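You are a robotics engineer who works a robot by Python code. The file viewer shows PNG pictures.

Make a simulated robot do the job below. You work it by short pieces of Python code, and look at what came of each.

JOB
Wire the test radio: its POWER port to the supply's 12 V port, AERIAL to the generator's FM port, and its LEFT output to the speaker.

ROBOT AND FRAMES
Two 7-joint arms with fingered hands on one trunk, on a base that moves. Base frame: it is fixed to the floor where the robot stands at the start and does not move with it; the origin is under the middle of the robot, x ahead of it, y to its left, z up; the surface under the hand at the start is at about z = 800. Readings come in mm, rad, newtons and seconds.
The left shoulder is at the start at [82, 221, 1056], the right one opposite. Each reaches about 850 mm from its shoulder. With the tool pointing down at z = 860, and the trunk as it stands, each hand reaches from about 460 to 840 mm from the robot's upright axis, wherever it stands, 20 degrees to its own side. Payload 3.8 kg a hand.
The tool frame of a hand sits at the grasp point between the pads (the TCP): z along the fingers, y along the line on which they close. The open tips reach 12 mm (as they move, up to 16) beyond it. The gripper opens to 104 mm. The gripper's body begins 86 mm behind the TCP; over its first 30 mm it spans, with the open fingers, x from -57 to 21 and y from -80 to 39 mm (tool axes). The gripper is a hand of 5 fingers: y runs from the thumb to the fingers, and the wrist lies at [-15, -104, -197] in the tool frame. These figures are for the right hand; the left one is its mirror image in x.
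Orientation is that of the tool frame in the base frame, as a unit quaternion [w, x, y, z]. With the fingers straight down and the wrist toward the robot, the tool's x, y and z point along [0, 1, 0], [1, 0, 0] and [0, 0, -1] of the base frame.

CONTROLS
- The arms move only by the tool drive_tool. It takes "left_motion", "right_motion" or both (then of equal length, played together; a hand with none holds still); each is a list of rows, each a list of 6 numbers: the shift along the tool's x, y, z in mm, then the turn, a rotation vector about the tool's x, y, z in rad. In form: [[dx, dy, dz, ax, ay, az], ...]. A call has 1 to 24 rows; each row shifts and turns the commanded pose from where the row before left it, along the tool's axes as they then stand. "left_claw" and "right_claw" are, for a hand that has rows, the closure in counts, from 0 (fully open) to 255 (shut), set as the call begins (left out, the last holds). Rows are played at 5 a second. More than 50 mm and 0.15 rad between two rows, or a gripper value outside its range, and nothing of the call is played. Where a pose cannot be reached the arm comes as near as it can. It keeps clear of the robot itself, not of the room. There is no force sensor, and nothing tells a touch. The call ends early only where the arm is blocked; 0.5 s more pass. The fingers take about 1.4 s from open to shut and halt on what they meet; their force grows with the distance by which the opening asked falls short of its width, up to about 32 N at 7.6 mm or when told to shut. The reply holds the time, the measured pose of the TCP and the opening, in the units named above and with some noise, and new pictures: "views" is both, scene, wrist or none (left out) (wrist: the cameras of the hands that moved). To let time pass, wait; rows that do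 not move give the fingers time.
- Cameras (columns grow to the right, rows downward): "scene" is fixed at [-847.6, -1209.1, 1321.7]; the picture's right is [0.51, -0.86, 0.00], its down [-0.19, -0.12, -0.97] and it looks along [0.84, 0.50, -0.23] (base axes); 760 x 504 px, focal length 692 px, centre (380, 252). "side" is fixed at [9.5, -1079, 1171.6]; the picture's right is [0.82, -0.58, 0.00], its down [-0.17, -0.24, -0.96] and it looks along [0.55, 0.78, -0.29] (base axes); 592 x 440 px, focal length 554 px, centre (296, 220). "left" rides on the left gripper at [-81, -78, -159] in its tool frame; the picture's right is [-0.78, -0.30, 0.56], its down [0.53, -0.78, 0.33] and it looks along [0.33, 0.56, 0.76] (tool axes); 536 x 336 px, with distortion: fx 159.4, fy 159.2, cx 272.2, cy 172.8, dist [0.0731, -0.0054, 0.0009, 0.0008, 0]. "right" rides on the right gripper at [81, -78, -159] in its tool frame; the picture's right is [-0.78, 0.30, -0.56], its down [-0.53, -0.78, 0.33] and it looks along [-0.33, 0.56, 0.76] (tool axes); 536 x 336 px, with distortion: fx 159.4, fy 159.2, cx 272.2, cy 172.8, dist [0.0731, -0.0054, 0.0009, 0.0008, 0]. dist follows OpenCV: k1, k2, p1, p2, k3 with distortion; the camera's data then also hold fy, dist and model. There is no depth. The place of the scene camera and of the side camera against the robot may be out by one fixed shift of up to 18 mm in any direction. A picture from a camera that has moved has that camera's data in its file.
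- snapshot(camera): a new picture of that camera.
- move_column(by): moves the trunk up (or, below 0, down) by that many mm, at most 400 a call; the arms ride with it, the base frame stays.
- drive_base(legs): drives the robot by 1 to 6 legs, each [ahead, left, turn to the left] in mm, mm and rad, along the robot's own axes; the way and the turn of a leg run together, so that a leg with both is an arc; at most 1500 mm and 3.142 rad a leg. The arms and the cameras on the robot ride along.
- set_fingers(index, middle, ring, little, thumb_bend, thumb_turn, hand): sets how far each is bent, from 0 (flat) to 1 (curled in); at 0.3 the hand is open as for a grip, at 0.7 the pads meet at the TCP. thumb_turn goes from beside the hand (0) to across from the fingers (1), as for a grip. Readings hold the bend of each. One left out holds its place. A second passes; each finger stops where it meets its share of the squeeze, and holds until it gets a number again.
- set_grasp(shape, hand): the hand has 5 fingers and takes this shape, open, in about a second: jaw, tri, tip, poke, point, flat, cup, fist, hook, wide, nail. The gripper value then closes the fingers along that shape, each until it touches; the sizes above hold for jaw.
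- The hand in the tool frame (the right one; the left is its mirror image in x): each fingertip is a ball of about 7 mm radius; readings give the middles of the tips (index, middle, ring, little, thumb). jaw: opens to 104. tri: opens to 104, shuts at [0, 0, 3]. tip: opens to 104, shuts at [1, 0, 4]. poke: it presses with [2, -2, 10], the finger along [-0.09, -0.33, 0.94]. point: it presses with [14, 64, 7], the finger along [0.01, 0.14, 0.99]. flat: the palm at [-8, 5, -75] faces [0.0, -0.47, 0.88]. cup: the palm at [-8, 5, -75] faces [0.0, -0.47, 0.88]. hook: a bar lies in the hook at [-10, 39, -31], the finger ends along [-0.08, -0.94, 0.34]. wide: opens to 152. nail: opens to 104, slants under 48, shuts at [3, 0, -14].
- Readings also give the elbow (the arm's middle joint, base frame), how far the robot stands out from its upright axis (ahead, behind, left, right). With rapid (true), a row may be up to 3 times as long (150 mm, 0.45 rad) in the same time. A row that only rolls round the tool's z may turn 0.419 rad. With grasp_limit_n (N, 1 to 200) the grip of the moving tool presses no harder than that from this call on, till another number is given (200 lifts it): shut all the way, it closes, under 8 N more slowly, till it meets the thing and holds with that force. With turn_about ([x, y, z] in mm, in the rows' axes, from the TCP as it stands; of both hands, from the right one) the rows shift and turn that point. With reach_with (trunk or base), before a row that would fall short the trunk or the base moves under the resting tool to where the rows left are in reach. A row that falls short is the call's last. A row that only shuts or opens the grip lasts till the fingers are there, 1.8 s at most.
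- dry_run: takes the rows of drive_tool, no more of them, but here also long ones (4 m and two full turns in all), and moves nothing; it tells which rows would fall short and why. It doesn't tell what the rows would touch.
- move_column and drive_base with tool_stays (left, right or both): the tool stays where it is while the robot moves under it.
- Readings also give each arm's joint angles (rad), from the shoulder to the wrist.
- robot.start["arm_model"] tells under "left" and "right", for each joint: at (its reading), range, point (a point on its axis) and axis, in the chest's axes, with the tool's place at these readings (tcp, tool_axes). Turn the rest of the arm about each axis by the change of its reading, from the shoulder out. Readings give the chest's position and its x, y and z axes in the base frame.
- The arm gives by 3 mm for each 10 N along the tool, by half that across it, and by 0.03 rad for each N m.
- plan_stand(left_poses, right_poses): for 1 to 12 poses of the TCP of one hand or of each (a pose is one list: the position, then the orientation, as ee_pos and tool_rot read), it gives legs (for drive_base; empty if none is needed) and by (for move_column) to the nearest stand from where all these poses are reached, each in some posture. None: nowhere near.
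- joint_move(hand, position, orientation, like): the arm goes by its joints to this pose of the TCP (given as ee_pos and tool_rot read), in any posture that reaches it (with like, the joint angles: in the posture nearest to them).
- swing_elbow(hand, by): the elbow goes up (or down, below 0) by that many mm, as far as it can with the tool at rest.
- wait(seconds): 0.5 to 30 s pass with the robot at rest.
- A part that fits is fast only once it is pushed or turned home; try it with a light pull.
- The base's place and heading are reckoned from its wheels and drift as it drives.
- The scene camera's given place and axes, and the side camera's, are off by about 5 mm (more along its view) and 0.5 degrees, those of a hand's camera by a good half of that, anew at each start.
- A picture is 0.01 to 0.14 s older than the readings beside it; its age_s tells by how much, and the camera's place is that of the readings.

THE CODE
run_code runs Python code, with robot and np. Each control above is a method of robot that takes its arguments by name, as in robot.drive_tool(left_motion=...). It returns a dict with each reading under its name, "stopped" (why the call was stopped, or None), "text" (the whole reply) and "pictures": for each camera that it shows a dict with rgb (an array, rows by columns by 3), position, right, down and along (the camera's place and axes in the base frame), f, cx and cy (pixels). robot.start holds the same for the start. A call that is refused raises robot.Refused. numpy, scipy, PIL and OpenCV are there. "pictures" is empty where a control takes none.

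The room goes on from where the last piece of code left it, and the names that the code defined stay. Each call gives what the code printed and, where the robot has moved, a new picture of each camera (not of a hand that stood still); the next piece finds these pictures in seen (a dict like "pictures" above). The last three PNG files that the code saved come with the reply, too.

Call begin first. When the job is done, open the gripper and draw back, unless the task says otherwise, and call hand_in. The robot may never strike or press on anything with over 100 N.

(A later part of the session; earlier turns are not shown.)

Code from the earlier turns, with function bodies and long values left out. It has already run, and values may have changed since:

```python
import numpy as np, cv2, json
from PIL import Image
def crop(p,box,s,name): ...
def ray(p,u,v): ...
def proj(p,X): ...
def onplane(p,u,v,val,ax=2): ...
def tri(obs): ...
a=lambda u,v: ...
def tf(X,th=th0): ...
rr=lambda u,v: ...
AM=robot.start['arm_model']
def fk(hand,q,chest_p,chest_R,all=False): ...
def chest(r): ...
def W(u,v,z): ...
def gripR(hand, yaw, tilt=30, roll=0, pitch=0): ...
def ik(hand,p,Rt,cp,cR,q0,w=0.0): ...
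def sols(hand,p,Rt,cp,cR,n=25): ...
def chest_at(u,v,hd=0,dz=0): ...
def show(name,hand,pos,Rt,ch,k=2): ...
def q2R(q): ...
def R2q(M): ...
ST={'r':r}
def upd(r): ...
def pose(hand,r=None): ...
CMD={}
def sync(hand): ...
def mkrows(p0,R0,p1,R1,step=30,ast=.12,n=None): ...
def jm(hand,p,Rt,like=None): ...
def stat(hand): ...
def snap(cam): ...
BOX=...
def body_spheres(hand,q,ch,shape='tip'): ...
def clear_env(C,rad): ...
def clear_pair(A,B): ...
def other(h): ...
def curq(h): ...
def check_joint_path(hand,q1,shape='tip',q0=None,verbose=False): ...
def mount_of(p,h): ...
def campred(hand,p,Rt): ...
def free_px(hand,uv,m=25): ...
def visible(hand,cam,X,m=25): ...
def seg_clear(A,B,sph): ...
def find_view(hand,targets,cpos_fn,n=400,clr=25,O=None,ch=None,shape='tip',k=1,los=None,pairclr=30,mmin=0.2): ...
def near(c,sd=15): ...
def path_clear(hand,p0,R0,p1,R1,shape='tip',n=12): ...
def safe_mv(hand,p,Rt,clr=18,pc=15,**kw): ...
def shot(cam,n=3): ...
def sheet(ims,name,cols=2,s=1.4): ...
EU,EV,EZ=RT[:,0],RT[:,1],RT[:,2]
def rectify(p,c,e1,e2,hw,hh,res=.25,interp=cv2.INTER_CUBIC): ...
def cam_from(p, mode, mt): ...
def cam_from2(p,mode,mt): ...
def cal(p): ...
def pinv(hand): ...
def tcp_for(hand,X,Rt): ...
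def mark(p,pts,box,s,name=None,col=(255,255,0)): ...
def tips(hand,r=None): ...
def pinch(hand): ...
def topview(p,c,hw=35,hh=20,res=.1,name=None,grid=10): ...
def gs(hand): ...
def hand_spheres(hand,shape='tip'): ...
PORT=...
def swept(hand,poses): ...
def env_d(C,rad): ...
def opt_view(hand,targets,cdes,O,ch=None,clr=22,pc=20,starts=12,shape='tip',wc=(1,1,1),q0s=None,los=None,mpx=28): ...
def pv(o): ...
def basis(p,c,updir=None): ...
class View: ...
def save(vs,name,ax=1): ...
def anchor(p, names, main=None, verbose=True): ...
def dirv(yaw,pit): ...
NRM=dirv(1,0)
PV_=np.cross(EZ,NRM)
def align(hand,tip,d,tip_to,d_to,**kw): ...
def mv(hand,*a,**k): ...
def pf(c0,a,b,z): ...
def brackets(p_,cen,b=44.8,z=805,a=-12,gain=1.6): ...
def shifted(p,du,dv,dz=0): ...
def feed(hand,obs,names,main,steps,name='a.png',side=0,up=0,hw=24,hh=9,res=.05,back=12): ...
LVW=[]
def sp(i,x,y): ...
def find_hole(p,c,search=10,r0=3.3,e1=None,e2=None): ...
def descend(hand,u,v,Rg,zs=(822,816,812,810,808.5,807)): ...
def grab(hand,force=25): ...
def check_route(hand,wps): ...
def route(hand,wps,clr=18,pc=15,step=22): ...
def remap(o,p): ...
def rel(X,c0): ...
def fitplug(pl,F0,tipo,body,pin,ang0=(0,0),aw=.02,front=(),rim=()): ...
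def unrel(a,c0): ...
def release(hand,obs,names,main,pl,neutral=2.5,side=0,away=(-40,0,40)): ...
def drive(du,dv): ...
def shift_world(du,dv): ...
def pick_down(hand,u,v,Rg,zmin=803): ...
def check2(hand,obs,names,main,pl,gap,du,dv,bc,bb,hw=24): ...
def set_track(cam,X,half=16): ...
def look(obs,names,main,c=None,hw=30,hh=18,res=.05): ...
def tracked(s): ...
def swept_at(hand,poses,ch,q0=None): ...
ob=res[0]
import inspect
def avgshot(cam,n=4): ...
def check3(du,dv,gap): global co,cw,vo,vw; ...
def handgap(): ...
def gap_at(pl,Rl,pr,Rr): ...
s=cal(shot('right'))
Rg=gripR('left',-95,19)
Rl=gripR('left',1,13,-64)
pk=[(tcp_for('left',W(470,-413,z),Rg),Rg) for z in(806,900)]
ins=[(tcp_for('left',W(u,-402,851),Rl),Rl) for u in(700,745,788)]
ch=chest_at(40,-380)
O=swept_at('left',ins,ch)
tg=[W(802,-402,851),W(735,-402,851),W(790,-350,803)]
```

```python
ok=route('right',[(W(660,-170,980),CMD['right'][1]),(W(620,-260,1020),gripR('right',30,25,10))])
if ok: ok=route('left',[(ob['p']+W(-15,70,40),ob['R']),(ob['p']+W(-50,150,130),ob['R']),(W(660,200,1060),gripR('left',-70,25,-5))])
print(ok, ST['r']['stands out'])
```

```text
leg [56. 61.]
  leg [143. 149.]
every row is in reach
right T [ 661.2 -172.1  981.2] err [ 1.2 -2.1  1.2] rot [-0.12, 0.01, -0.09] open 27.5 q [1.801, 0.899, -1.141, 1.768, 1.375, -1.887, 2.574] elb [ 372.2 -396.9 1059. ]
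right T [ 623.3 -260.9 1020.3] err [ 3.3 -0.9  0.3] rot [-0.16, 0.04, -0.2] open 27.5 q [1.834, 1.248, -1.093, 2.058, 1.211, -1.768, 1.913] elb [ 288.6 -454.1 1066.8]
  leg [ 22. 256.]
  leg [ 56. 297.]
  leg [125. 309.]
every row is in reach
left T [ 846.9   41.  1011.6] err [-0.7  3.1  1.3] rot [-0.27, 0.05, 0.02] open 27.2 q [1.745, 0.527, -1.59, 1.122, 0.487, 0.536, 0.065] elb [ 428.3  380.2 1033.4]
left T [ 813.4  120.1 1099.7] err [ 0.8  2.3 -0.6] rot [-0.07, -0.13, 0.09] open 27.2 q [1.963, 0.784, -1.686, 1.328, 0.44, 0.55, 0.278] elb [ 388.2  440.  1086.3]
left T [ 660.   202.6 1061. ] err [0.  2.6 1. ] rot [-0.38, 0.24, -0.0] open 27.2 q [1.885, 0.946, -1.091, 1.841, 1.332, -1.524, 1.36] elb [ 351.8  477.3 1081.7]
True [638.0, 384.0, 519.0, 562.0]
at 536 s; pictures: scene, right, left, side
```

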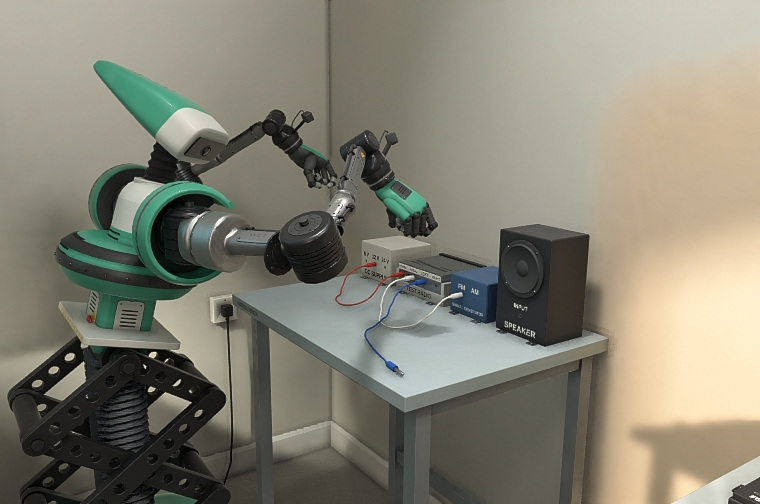

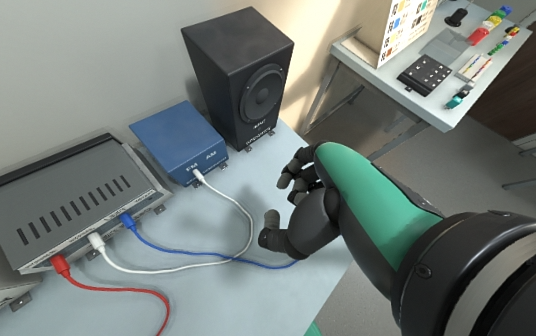

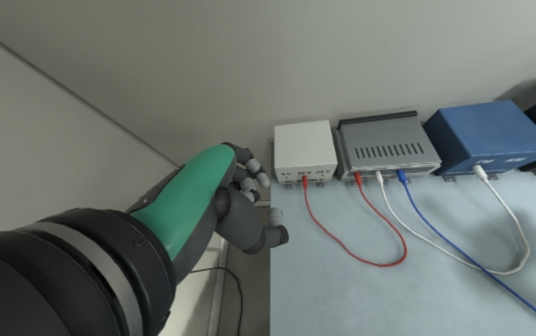

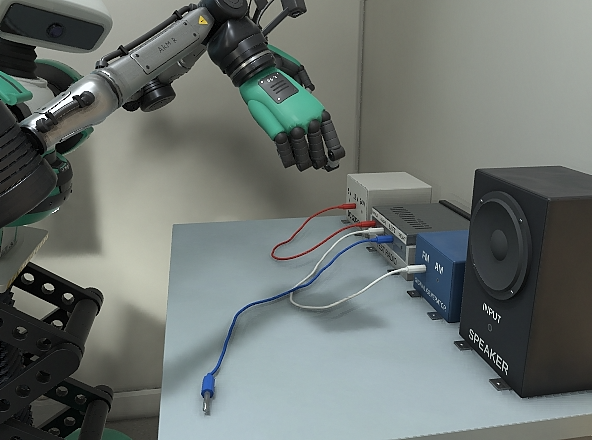

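```python
drive(-14,-415); print(ST['r']['stopped'], ST['r']['text'][:200])
```

```text
[-94.2, -379.5, -0.425] [  75.  -383.8    0. ] [638.0, 382.0, 519.0, 562.0]
left T [ 649.6 -209.3 1060.7] err [0. 0. 0.] rot [0.0, 0.0, 0.0] open 27.2 q [1.883, 0.946, -1.091, 1.843, 1.33, -1.524, 1.36] elb [ 341.    66.4 1081.9]
right T [ 613.2 -672.3 1020.6] err [0. 0. 0.] rot [0.0, 0.0, 0.0] open 27.5 q [1.829, 1.25, -1.096, 2.059, 1.21, -1.763, 1.913] elb [ 278.  -866.9 1071.8]
None clock: 538.9
left_ee_pos: [500.3, -464.2, 1060.7]
left_tool_rot: [0.114, 0.711, 0.667, -0.191]
left_opening: 27.2
left_shape: nail
left_bend: [0.71, 0.93, 0.95, 0.96, 0.5, 1.0]
left_fingertips: [[-1.8
at 539 s; pictures: scene, right, left, side
```

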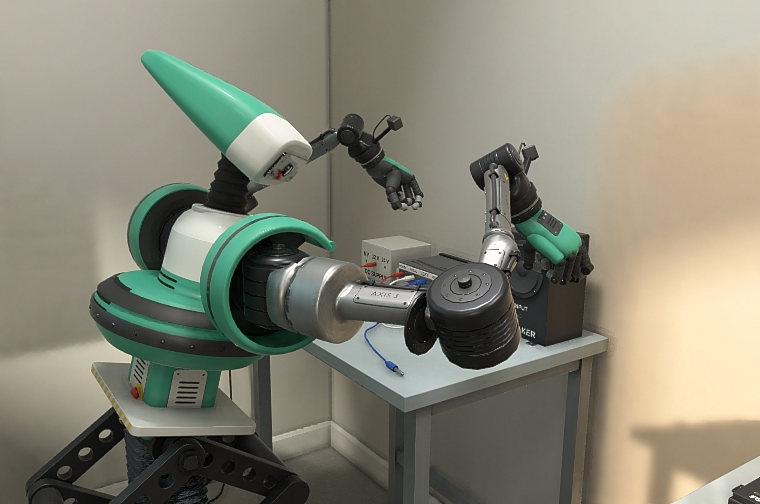

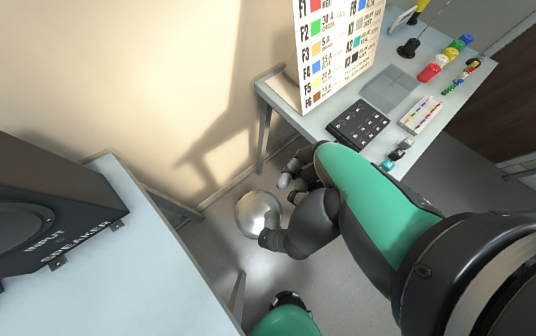

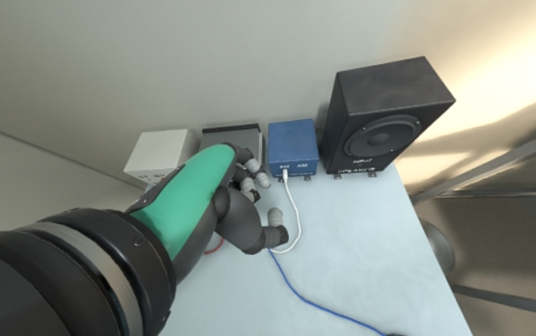

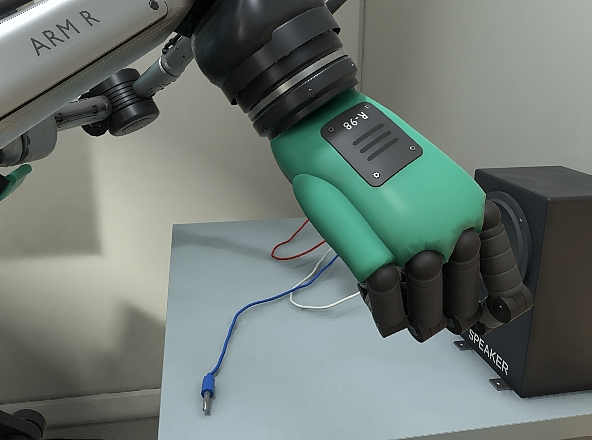

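```python
ch=chest(ST['r']); O=body_spheres('right',curq('right'),ch)
tg=[W(802,-402,851),W(790,-345,803),W(790,-460,803),W(800,-324,950)]
SV=[]
for cd in((660,-300,960),(660,-400,930),(680,-480,960)):
    o=opt_view('left',tg,cd,O,ch=ch,starts=8,clr=35,q0s=np.array(curq('left'))); print(cd); pv(o[0]); pv(o[1]); pv(o[3]); SV.append(o)
```

```text
(660, -300, 960)
cost 29 cam [ 642. -297.  951.] tcp [ 751. -455.  983.] env 35 pair 160 vis 0.00 [1.92, 0.52, -1.72, 1.67, 0.74, -0.3, -1.2] elb [ 420.  -33. 1076.] px [390. 118.]
cost 81 cam [ 629. -293.  987.] tcp [ 807. -228.  940.] env 34 pair 314 vis 0.00 [1.85, 0.76, -1.62, 1.67, 0.47, -0.81, 0.72] elb [ 384.   26. 1061.] px [420.  80.]
cost 99 cam [ 683. -266.  981.] tcp [ 676. -441.  897.] env 34 pair 226 vis 0.00 [1.59, 0.7, -1.5, 1.77, 1.44, -0.52, 2.8] elb [ 389.   10. 1002.] px [334. 100.]
(660, -400, 930)
cost 43 cam [ 645. -414.  952.] tcp [ 711. -267.  844.] env 35 pair 197 vis 0.00 [1.78, 0.43, -1.66, 1.61, 0.63, -1.65, 1.4] elb [ 431.  -59. 1043.] px [374.  54.]
cost 43 cam [ 646. -414.  952.] tcp [ 711. -267.  844.] env 35 pair 197 vis 0.00 [1.95, 0.4, -1.86, 1.61, 0.79, -1.56, 1.51] elb [ 432.  -66. 1083.] px [374.  54.]
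cost 44 cam [ 648. -410.  956.] tcp [ 710. -265.  842.] env 35 pair 200 vis 0.00 [1.88, 0.43, -1.77, 1.61, 0.76, -1.58, 1.46] elb [ 431.  -58. 1067.] px [376.  51.]
(680, -480, 960)
cost 3 cam [ 676. -478.  964.] tcp [ 705. -332.  838.] env 35 pair 148 vis -0.00 [1.78, 0.17, -1.61, 1.33, 0.79, -1.75, 1.5] elb [ 447. -132. 1042.] px [320. 100.]
cost 4 cam [ 675. -475.  964.] tcp [ 679. -330.  835.] env 35 pair 150 vis 0.00 [1.99, 0.13, -1.88, 1.28, 1.23, -1.64, 1.49] elb [ 445. -144. 1097.] px [306.  65.]
cost 5 cam [ 675. -475.  966.] tcp [ 679. -330.  835.] env 35 pair 150 vis 0.00 [1.96, 0.14, -1.82, 1.28, 1.19, -1.67, 1.45] elb [ 446. -140. 1088.] px [303.  66.]
at 539 s; pictures: none, as the robot has not moved
```

```python
SS=[]
for X,R_ in((W(700,-330,930),gripR('left',-50,30,0)),(W(705,-330,880),gripR('left',-10,25,15))):
    print(tf(campred('left',X,R_)['position']))
    if route('left',[(X,R_)],clr=30):
        s=cal(shot('left')); SS.append(s); o=find_hole(s,W(*PORT['SPK']),search=12,r0=3.6); print(o and (tf(o[2]),o[1],o[3]))
ims=[]
for s in SS:
    im=np.clip(rectify(s,W(802,-402,915),-EV,-EZ,110,135,.4)*2.2,0,255).astype(np.uint8).copy()
    for v in range(-500,-300,20):
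        x=int((-292-v)/.4); cv2.putText(im,'%d'%v,(x-14,12),0,.35,(255,255,0),1)
        for z in range(800,1050,50): cv2.drawMarker(im,(x,int((1050-z)/.4)),(255,255,0),cv2.MARKER_CROSS,5,1)
    ims.append(im)
Image.fromarray(np.concatenate(ims,1)).save('a.png')
```

```text
[ 634.2 -373.  1108.2]
  leg [ 65. 222.]
every row is in reach
left T [ 700.6 -329.9  929.7] err [ 0.6  0.1 -0.3] rot [0.07, -0.1, -0.08] open 27.2 q [1.724, 0.583, -1.349, 1.834, 0.75, -1.531, 2.04] elb [ 410.   -17.7 1035.3]
(array([ 802. , -401.7,  841.2]), np.float64(1.4025209530142353), np.float64(17.510942943959336))
[ 690.  -450.7 1032.1]
  leg [ 65. 129.]
every row is in reach
left T [ 704.7 -331.1  880.3] err [-0.3 -1.1  0.3] rot [0.12, -0.45, -0.3] open 27.2 q [1.843, 0.08, -1.709, 1.33, 0.777, -2.012, 2.573] elb [ 445.5 -160.6 1058.6]
(array([ 802. , -381. ,  872.4]), np.float64(30.99593863424976), np.float64(18.81962899248086))
at 544 s; pictures: scene, left, side, a.png
```

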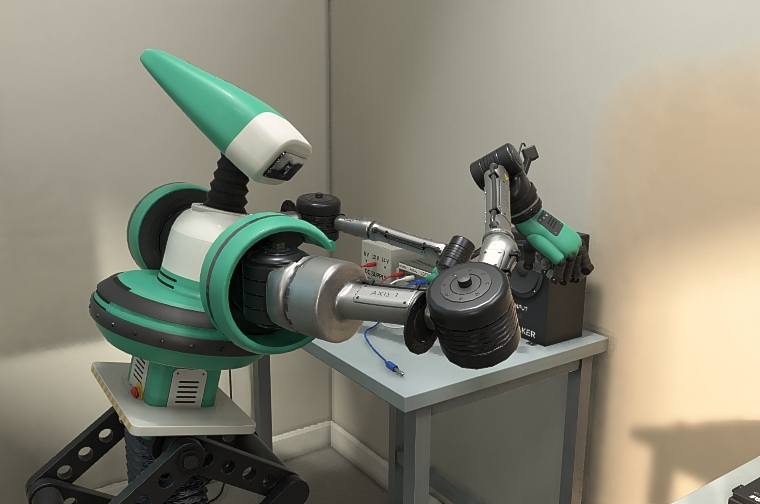

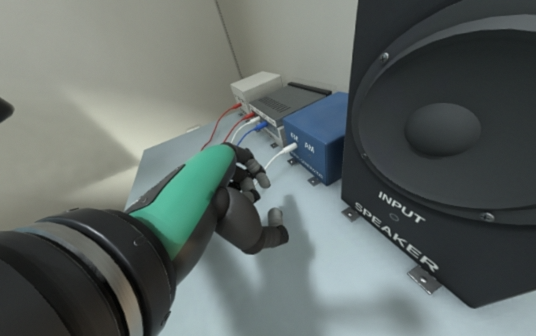

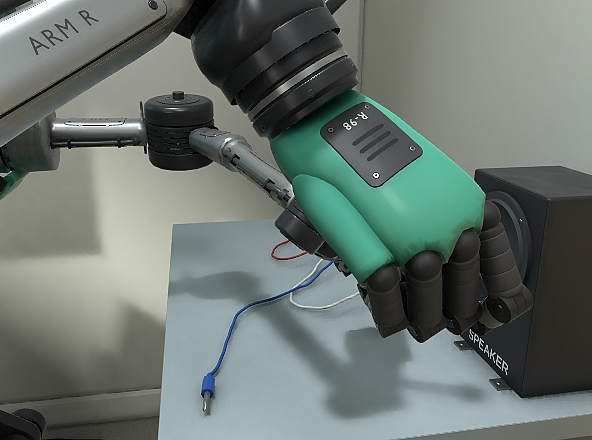

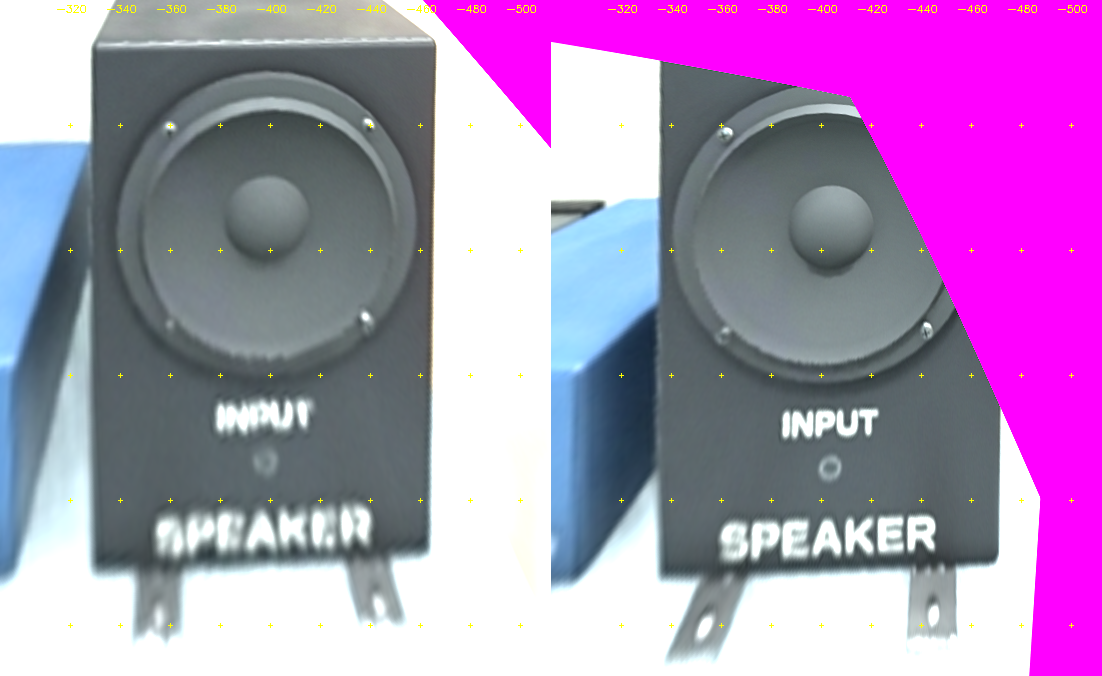

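```python
def tri_(obs):
    A_=np.zeros((3,3));b_=np.zeros(3)
    for o,r_ in obs: M=np.eye(3)-np.outer(r_,r_); A_+=M; b_+=M@o
    X=np.linalg.solve(A_,b_); return X,[float(np.linalg.norm((X-o)-r_*((X-o)@r_))) for o,r_ in obs]
def rr(i,x,y):
    X=W(802,-292-(x-551*i)*.4,1050-y*.4); o=SS[i]['position']; return o,(X-o)/np.linalg.norm(X-o)
for n,a,b in(('hole',(265,462),(830,467)),('scrL',(158,613),(706,626)),('scrR',(379,606),(934,613)),('cone scr TL',(170,127),(726,132)),('cone BR',(366,319),(927,329)),('BL corner',(95,572),(661,578)),('BR corner',(430,553),(998,562))):
    X,e=tri_([rr(0,*a),rr(1,*b)]); print(n,tf(X),np.round(e,1))
ims=[topview(s,(805,-402,801),100,40,.2,grid=20) for s in SS]
Image.fromarray(np.concatenate(ims,0)).save('a.png')
```

```text
hole [ 811.8 -399.5  849.9] [0.7 0.7]
scrL [ 801.2 -355.4  803.8] [1.2 1.2]
scrR [ 804.2 -444.9  802.2] [0.8 0.8]
cone scr TL [ 805.4 -359.6  996.5] [0.4 0.4]
cone BR [ 810.5 -441.8  911.5] [1.1 1.1]
BL corner [ 810.8 -327.6  804.3] [1. 1.]
BR corner [ 815.9 -472.4  803. ] [1.5 1.5]
at 544 s; pictures: a.png
```

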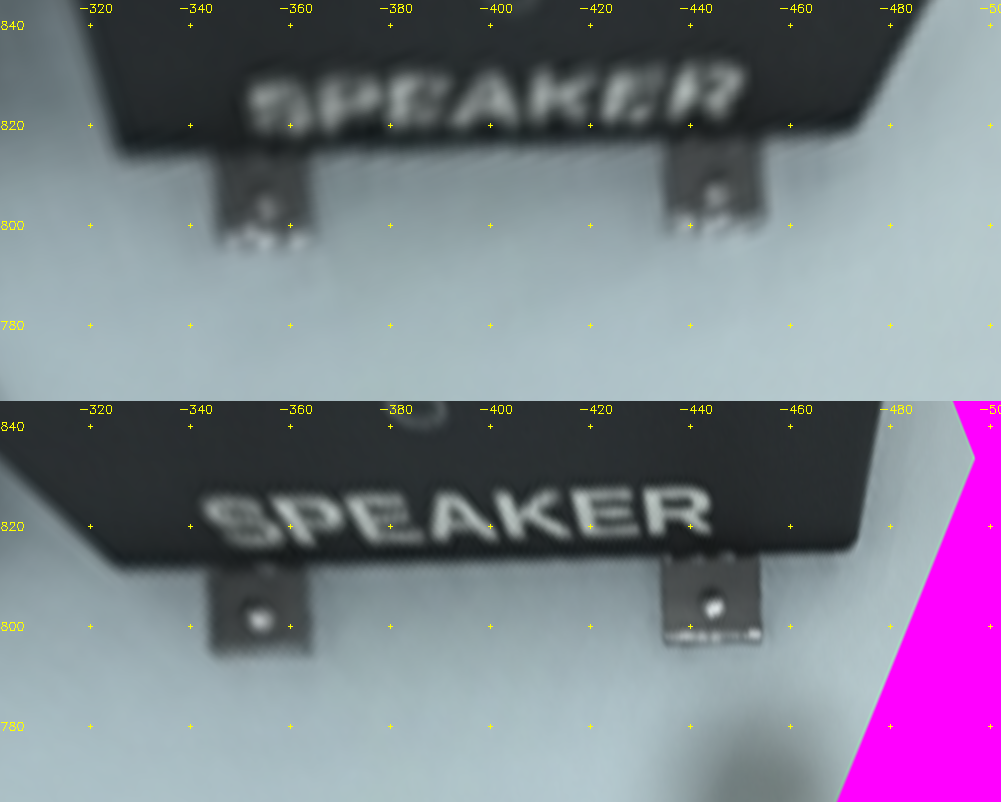

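```python
shift_world(10.5,2.4); PORT['SPK']=(812.5,-399.5,850.6)
BOX['spk']=([803,-475,800],[951,-325,1042])
print(NRM,PV_,dirv(1,0))
NRM=dirv(1.75,0); PV_=np.cross(EZ,NRM); c0=W(*PORT['SPK'])
Rg=gripR('left',-95,19)
ok=route('left',[(W(660,-340,930),gripR('left',-40,22,0)),(tcp_for('left',W(488,-411,880),Rg),Rg)],clr=30)
s=cal(shot('left')); topview(s,(488,-411,807),70,45,.15,'a.png')
```

```text
[ 0.9 -0.4  0. ] [0.4 0.9 0. ] [ 0.9 -0.4  0. ]
  leg [ 68. 131.]
  leg [ 67. 184.]
every row is in reach
left T [ 659.6 -339.7  929.7] err [-0.4  0.3 -0.3] rot [-0.0, -0.05, -0.37] open 27.2 q [1.918, 0.464, -1.522, 1.824, 0.937, -1.744, 2.257] elb [ 425.6  -49.  1081.9]
left T [ 489.3 -415.1  865.3] err [ 1.4 -2.3 -0.2] rot [0.13, -0.07, -0.31] open 27.2 q [1.834, 0.668, -1.606, 2.368, 0.869, -1.306, 1.81] elb [ 399.7    3.9 1058.5]
at 548 s; pictures: scene, left, side, a.png
```

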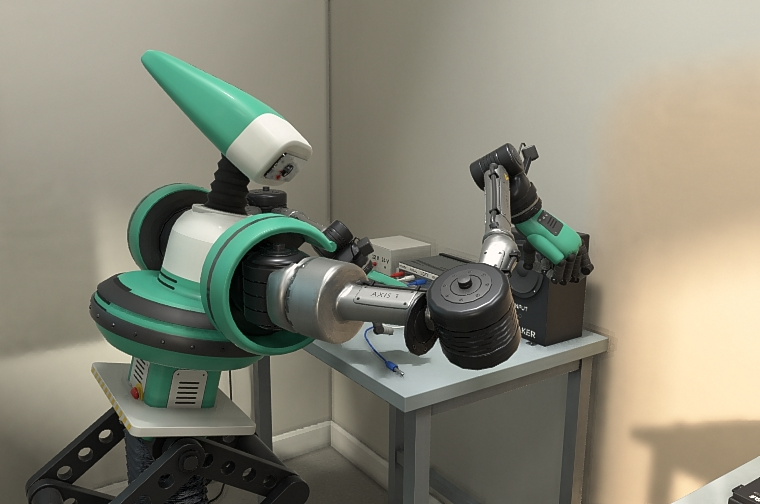

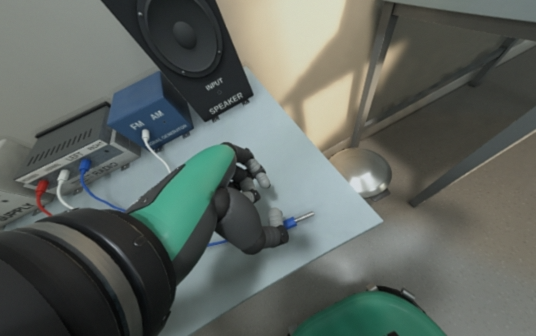

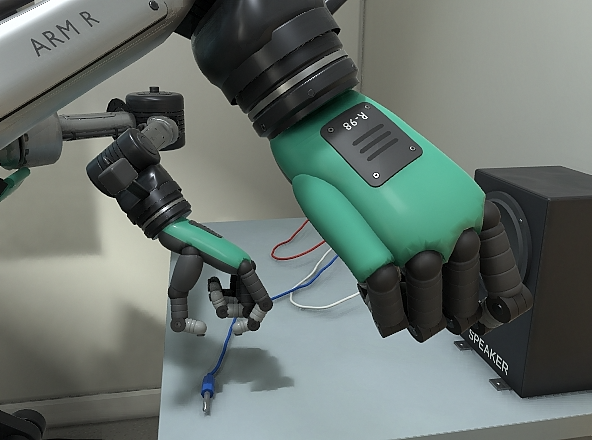

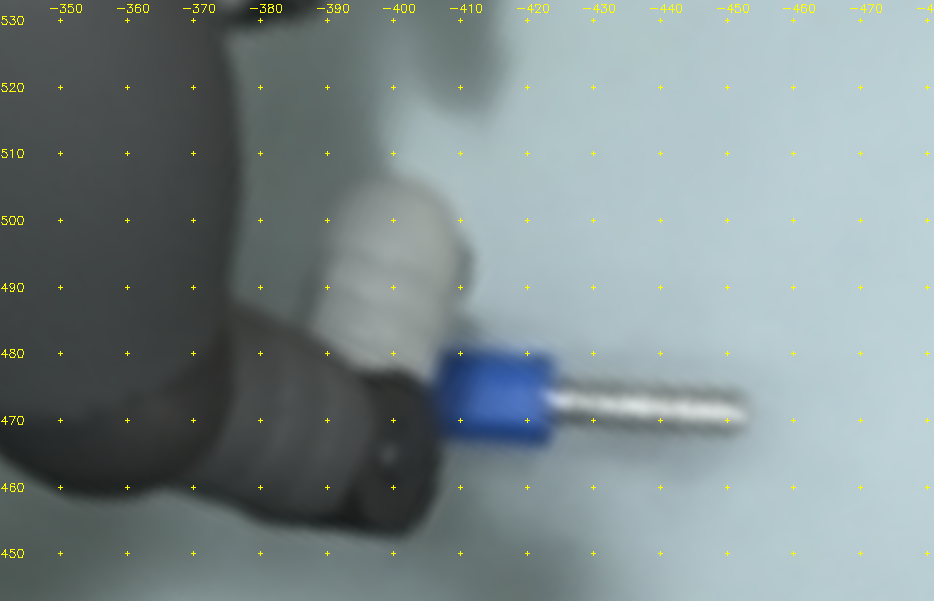

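```python
Rg=gripR('left',-94,19)
mv('left',tcp_for('left',W(474.5,-406.5,842),Rg),Rg,step=12,claw=190); upd(robot.wait(seconds=.5)); stat('left'); gs('left')
s=cal(shot('left')); topview(s,(474,-415,807),50,30,.1,'a.png')
```

```text
left T [ 475.2 -407.9  827.2] err [ 0.8  0.4 -0.3] rot [0.16, -0.04, -0.22] open 27.2 q [1.765, 0.672, -1.693, 2.403, 0.723, -1.306, 1.888] elb [ 396.7    3.3 1034.7]
open 27.2 [ -1.8  21.4 -14.2] [ -1.6 -21.1 -14.7] dist 42.5 pinch [ 475.3 -406.1  841.7]
at 550 s; pictures: scene, left, side, a.png
```

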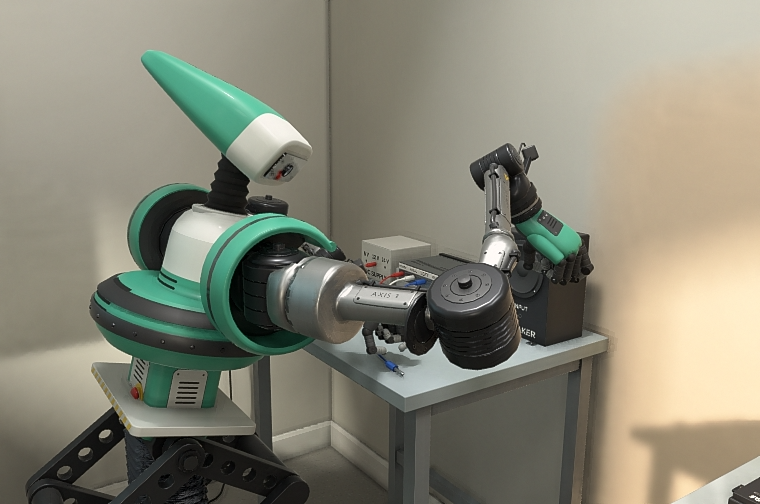

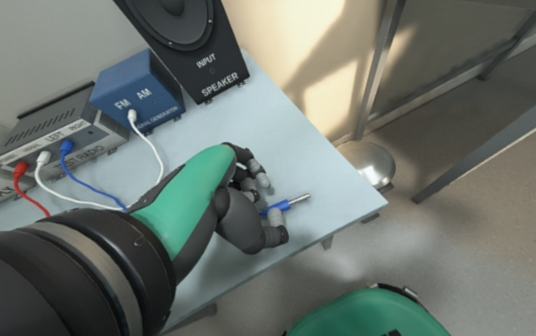

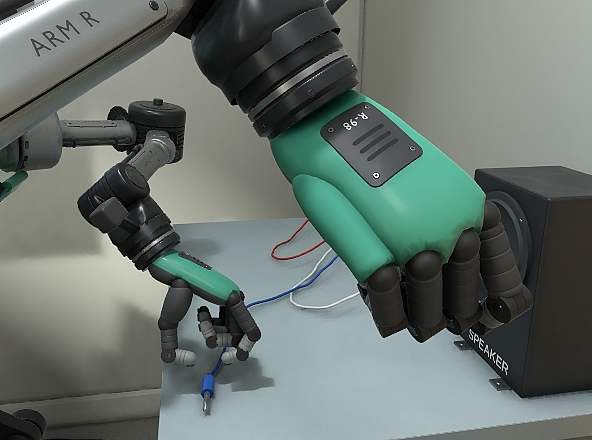

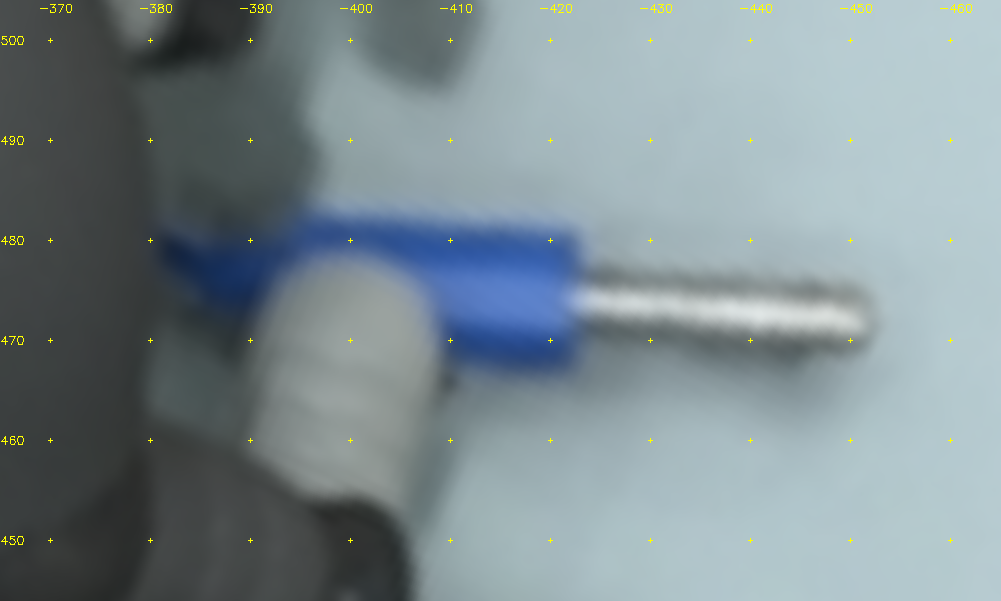

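```python
s2=pick_down('left',475.4,-405.2,Rg); stat('left')
```

```text
bias [ 0.5 -0.6 -0.7]
812.0 [ 476.1 -404.9  812.8] [0.7 0.4 0.8] 27.2 [-1.8, 21.4, -14.2] [-1.6, -21.1, -14.7]
810.5 [ 475.9 -405.1  811.5] [0.5 0.2 1. ] 27.2 [-1.8, 21.4, -14.2] [-1.6, -21.1, -14.7]
809.0 [ 475.7 -405.4  809.7] [ 0.3 -0.2  0.7] 27.2 [-1.8, 21.4, -14.2] [-1.6, -21.1, -14.7]
807.5 [ 475.9 -404.8  808.9] [0.5 0.4 1.4] 27.2 [-1.8, 21.4, -14.2] [-1.6, -21.1, -14.7]
806.0 [ 475.8 -404.7  808.7] [0.4 0.5 2.7] 27.2 [-1.8, 21.4, -14.2] [-1.6, -21.1, -14.7]
left T [ 475.6 -406.5  794.2] err [ 0.9 -0.   2. ] rot [0.16, -0.04, -0.22] open 27.2 q [1.71, 0.674, -1.766, 2.379, 0.609, -1.265, 1.911] elb [ 393.     4.2 1019.7]
at 554 s; pictures: scene, left, side, a.png
```

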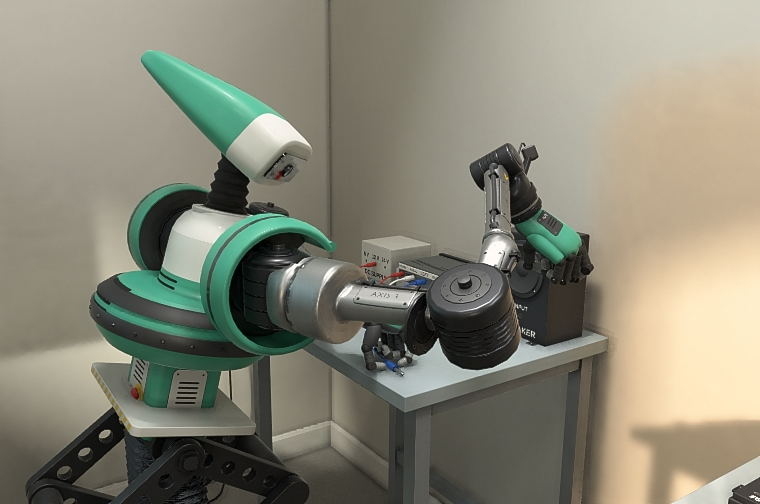

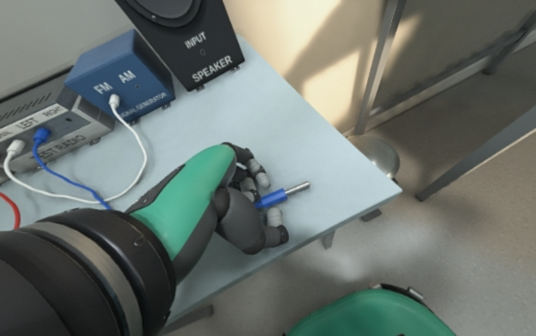

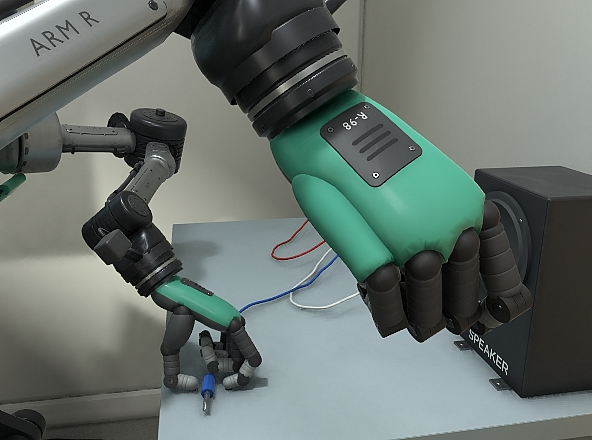

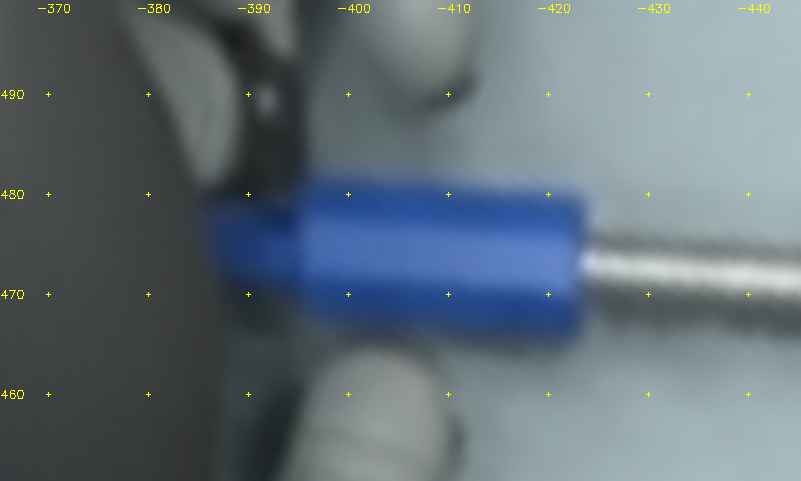

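```python
mv('left',CMD['left'][0]+W(-.5,-.8,1.5)); grab('left'); stat('left')
```

```text
open 9.2 [ -3.   10.1 -13.4] [ -3.7 -14.  -15.2] dist 24.2 pinch [ 475.8 -406.4  808.6]
open 9.2 [ -3.   10.1 -13.4] [ -3.7 -14.  -15.2] dist 24.2 pinch [ 474.4 -406.1  818.7]
open 7.2 [ -3.6   9.6 -13.3] [ -2.2 -12.7 -14.6] dist 22.4 pinch [ 474.5 -406.2  818.6]
left T [ 474.4 -408.   804.1] err [ 0.1 -0.7 -0.6] rot [0.16, -0.04, -0.22] open 7.2 q [1.726, 0.672, -1.74, 2.388, 0.644, -1.281, 1.902] elb [ 399.1    6.1 1023.7]
at 558 s; pictures: scene, left, side, a.png
```

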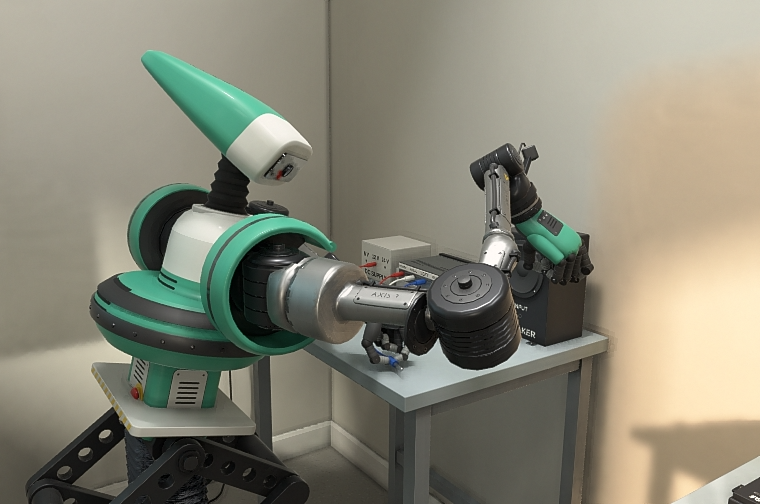

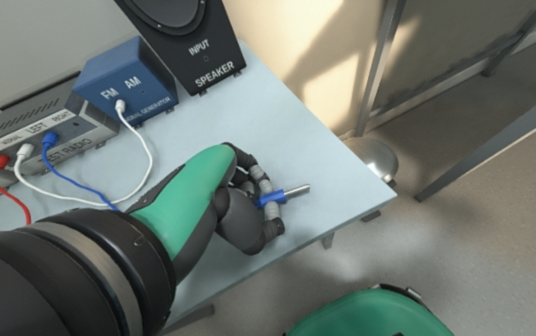

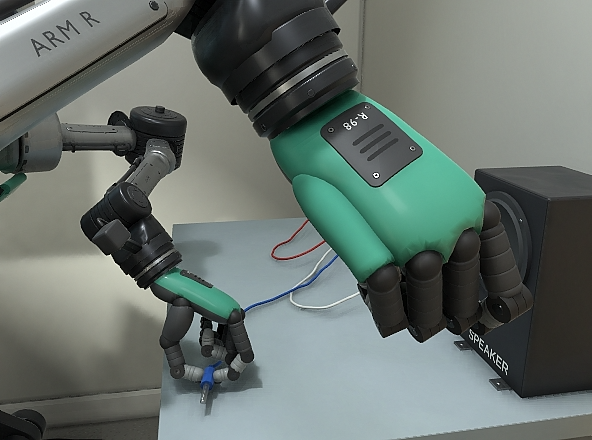

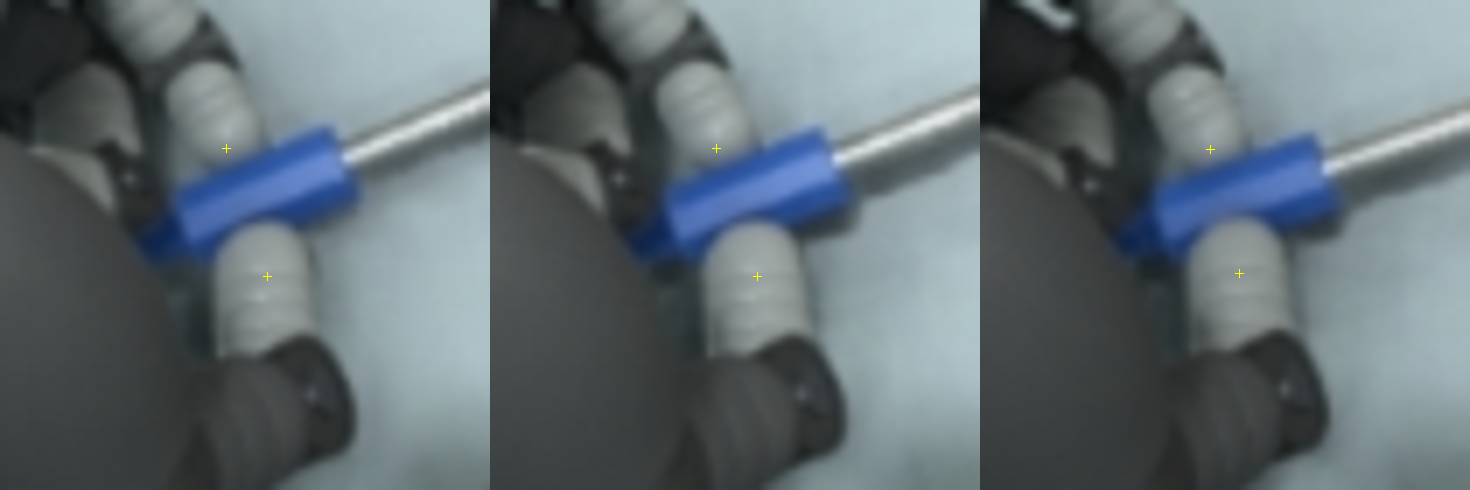

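```python
R1=gripR('left',-94,16); R2=gripR('left',-45,14,-15); R3=gripR('left',1.75,13,-40); Rl=gripR('left',1.75,13,-62)
mv('left',tcp_for('left',W(480,-405,860),R1),R1,step=8)
ok=route('left',[(tcp_for('left',W(580,-410,875),R2),R2),(tcp_for('left',W(670,-405,875),R3),R3),(tcp_for('left',W(715,-402,872),Rl),Rl)],step=14)
gs('left'); print(tf(campred('left',*CMD['left'])['position']))
```

```text
leg [ 47. 137.]
  leg [ 44. 137.]
  leg [ 28. 209.]
every row is in reach
left T [ 578.5 -413.1  861.2] err [ 0.8 -0.1  0.3] rot [-0.32, -0.1, 0.04] open 7.9 q [1.803, 0.351, -1.503, 1.845, 1.129, -1.721, 2.33] elb [ 437.7  -80.7 1046.6]
left T [ 670.7 -414.8  863.4] err [ 0.1 -0.5 -0.4] rot [-0.18, -0.15, 0.17] open 7.5 q [1.681, 0.288, -1.33, 1.438, 1.257, -1.632, 2.833] elb [ 439.7  -97.3 1022.3]
left T [ 717.9 -415.9  865.4] err [ 2.2 -1.   0.3] rot [0.13, 0.03, 0.22] open 6.5 q [1.529, 0.382, -1.164, 1.358, 1.346, -1.344, 2.649] elb [421.6 -70.8 984.8]
open 6.5 [ -5.6  10.2 -12.7] [ -2.9 -13.2 -15.4] dist 23.7 pinch [ 717.1 -403.   872.2]
[ 755.3 -297.4 1015.3]
at 566 s; pictures: scene, left, side
```

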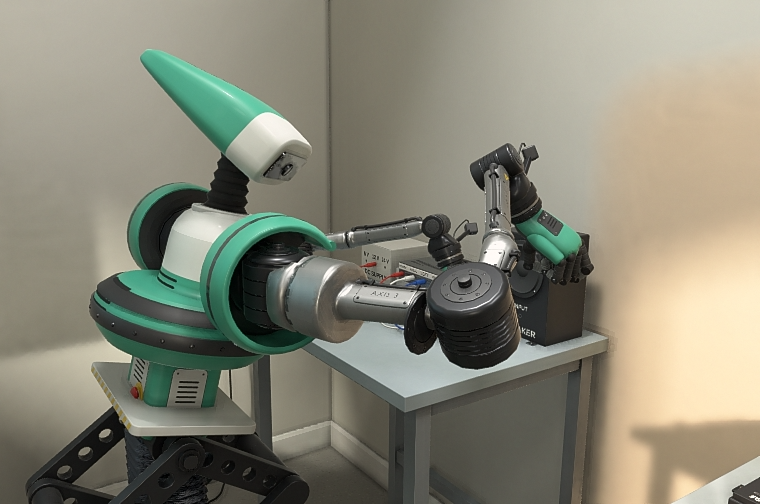

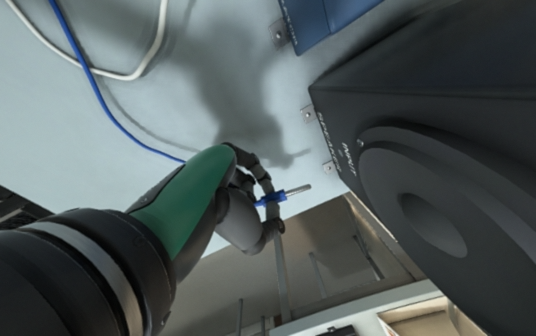

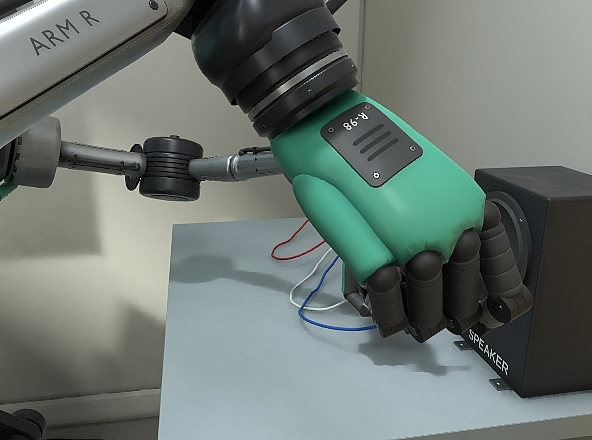

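```python
ch=chest(ST['r'])
O=swept('left',[(tcp_for('left',W(u,-400,z),Rl),Rl) for u,z in((715,872),(750,851),(800,851))])
tg=[W(812,-399.5,851),W(740,-400,851),W(800,-355,803),W(800,-445,803)]
OV=[]
for cd in((735,-500,930),(740,-520,870),(745,-470,950)):
    o=opt_view('right',tg,cd,O,ch=ch,starts=12,q0s=np.array(curq('right'))); print(cd); pv(o[0]); pv(o[1]); pv(o[3]); pv(o[6]); OV.append(o)
```

```text
(735, -500, 930)
cost 56 cam [ 704. -493.  942.] tcp [ 845. -539.  817.] env 22 pair 45 vis 0.00 [1.52, 0.57, -1.25, 1.13, 1.03, -0.76, 0.13] elb [ 413. -730.  988.] px [186.  69.]
cost 63 cam [ 722. -510.  962.] tcp [ 764. -554.  777.] env 21 pair 69 vis 0.00 [1.55, 0.66, -1.33, 1.2, 1.27, -1.07, 0.63] elb [ 402. -752.  996.] px [129.  33.]
cost 63 cam [ 722. -510.  962.] tcp [ 765. -554.  778.] env 21 pair 69 vis 0.00 [1.48, 0.64, -1.21, 1.2, 1.19, -1.12, 0.61] elb [ 400. -749.  982.] px [129.  33.]
cost 70 cam [ 709. -506.  958.] tcp [ 768. -554.  779.] env 21 pair 63 vis 0.00 [1.81, 0.7, -1.77, 1.29, 1.4, -0.83, 0.77] elb [ 403. -763. 1046.] px [136.  34.]
(740, -520, 870)
cost 126 cam [ 736. -568.  887.] tcp [ 638. -400.  884.] env 22 pair 19 vis 0.00 [1.34, 0.75, -1.17, 1.4, 2.38, -1.24, 2.2] elb [ 372. -775.  958.] px [ 29. 143.]
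cost 128 cam [ 734. -569.  885.] tcp [ 637. -400.  885.] env 21 pair 19 vis 0.00 [1.18, 0.69, -0.94, 1.41, 2.22, -1.31, 2.28] elb [ 364. -765.  927.] px [ 29. 143.]
cost 143 cam [ 691. -543.  881.] tcp [ 882. -519.  853.] env 22 pair 89 vis 0.00 [1.42, 0.62, -1.32, 1.02, 0.3, 0.23, 0.81] elb [ 396. -744.  963.] px [164. 113.]
cost 277 cam [ 687. -551.  916.] tcp [ 801. -558.  759.] env 20 pair 99 vis 0.01 [1.4, 0.74, -1.3, 1.21, 1.39, -0.57, 0.24] elb [ 378. -774.  969.] px [157.  35.]
(745, -470, 950)
cost 28 cam [ 740. -467.  973.] tcp [ 761. -554.  800.] env 22 pair 47 vis 0.00 [1.72, 0.53, -1.51, 1.11, 1.23, -1.28, 0.75] elb [ 426. -719. 1031.] px [124.  33.]
cost 28 cam [ 740. -467.  973.] tcp [ 761. -554.  800.] env 22 pair 47 vis 0.00 [1.73, 0.53, -1.52, 1.11, 1.24, -1.27, 0.75] elb [ 426. -719. 1033.] px [124.  33.]
cost 67 cam [ 735. -457.  985.] tcp [ 829. -525.  829.] env 21 pair 49 vis 0.00 [1.5, 0.59, -1.25, 1.31, 0.66, -1.0, 1.18] elb [ 409. -735.  983.] px [126. 178.]
cost 86 cam [ 750. -484.  990.] tcp [ 627. -422.  853.] env 21 pair 20 vis 0.00 [1.74, 0.59, -1.47, 1.38, 1.86, -1.57, 2.2] elb [ 419. -734. 1039.] px [26. 58.]
at 566 s; pictures: none, as the robot has not moved
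```

```python
ob2=OV[1][3]
ok=route('right',[(ob2['p']+W(-130,-110,110),ob2['R']),(ob2['p']+W(-30,-50,30),ob2['R']),(ob2['p']+W(0,-6,0),ob2['R'])],step=18)
print(ok, tf(cal(shot('right'))['position']))
```

```text
leg [122. 196.]
  leg [ 72. 145.]
  leg [ 26. 100.]
every row is in reach
right T [ 750.9 -628.6  962.6] err [-1.1  0.1 -0.9] rot [-0.19, -0.13, 0.36] open 27.5 q [1.803, 1.302, -1.677, 1.733, 0.508, 0.168, 0.866] elb [ 266.5 -873.9 1051.9]
right T [ 852.2 -570.4  885. ] err [ 0.2 -1.8  1.5] rot [-0.12, -0.1, 0.21] open 27.5 q [1.525, 0.853, -1.47, 1.241, 0.504, 0.234, 0.742] elb [ 367.3 -797.5  995.3]
right T [ 881.7 -524.6  855. ] err [-0.3  0.   1.5] rot [-0.04, -0.0, 0.35] open 27.5 q [1.477, 0.646, -1.431, 1.025, 0.496, 0.258, 0.695] elb [ 396.3 -748.8  973.9]
True [ 696.  -548.4  881.8]
at 574 s; pictures: scene, right, side
```

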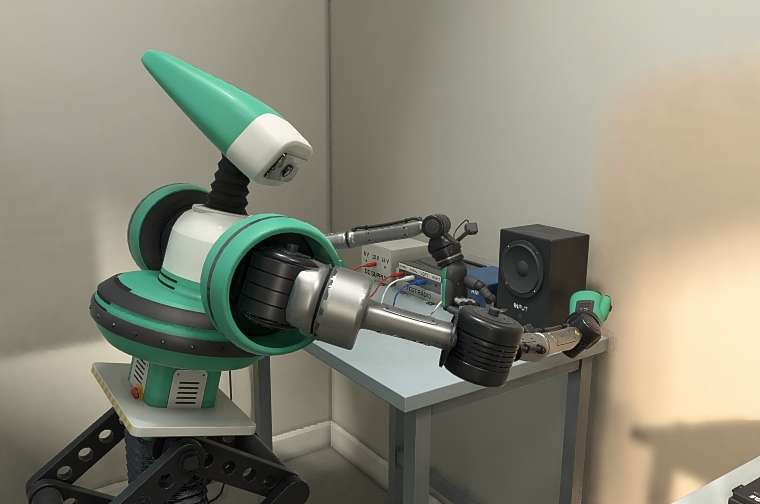

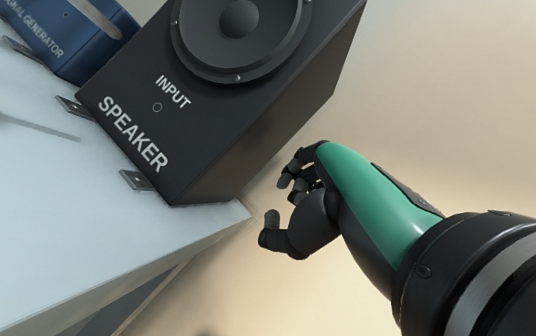

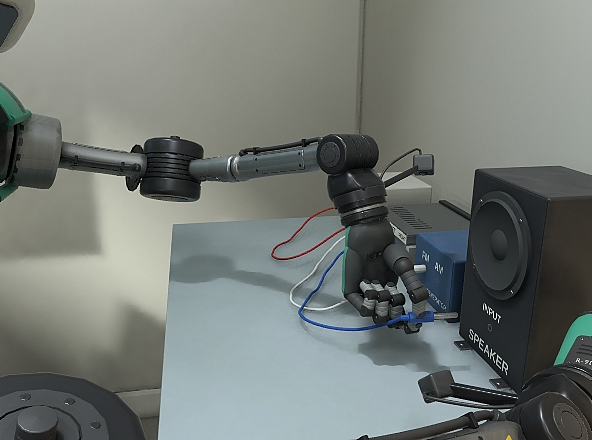

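```python
mv('left',tcp_for('left',W(748,-401,859),Rl),Rl,step=8); upd(robot.wait(seconds=.5)); stat('left'); gs('left')
so=shot('right'); co=cal(so); sw=shot('left'); cw=cal(sw)
c=c0-30*NRM
vo=View(co,c0-35*NRM-15*EZ,65,45,.12); vo.ticks(); vo.cross(c0)
for b_ in(45,-45): vo.cross(c0-10*NRM+b_*PV_+(803-c0[2])*EZ); 
vw=View(cw,c0-35*NRM,65,45,.12); vw.ticks(); vw.cross(c0)
for b_ in(45,-45): vw.cross(c0-10*NRM+b_*PV_+(803-c0[2])*EZ)
for v in(vo,vw): v.im[:]=np.clip(255*(v.im/255.)**.7,0,255).astype(np.uint8)
save([vo,vw],'a.png',0)
```

```text
left T [ 749.5 -414.5  851.7] err [ 0.8 -0.6 -0.4] rot [0.27, -0.09, 0.18] open 6.5 q [1.543, 0.297, -1.159, 1.161, 1.346, -1.321, 2.534] elb [429.4 -97.4 983. ]
open 6.5 [ -5.6  10.2 -12.7] [ -2.9 -13.2 -15.4] dist 23.7 pinch [ 748.8 -401.6  858.6]
at 576 s; pictures: scene, left, side, a.png
```

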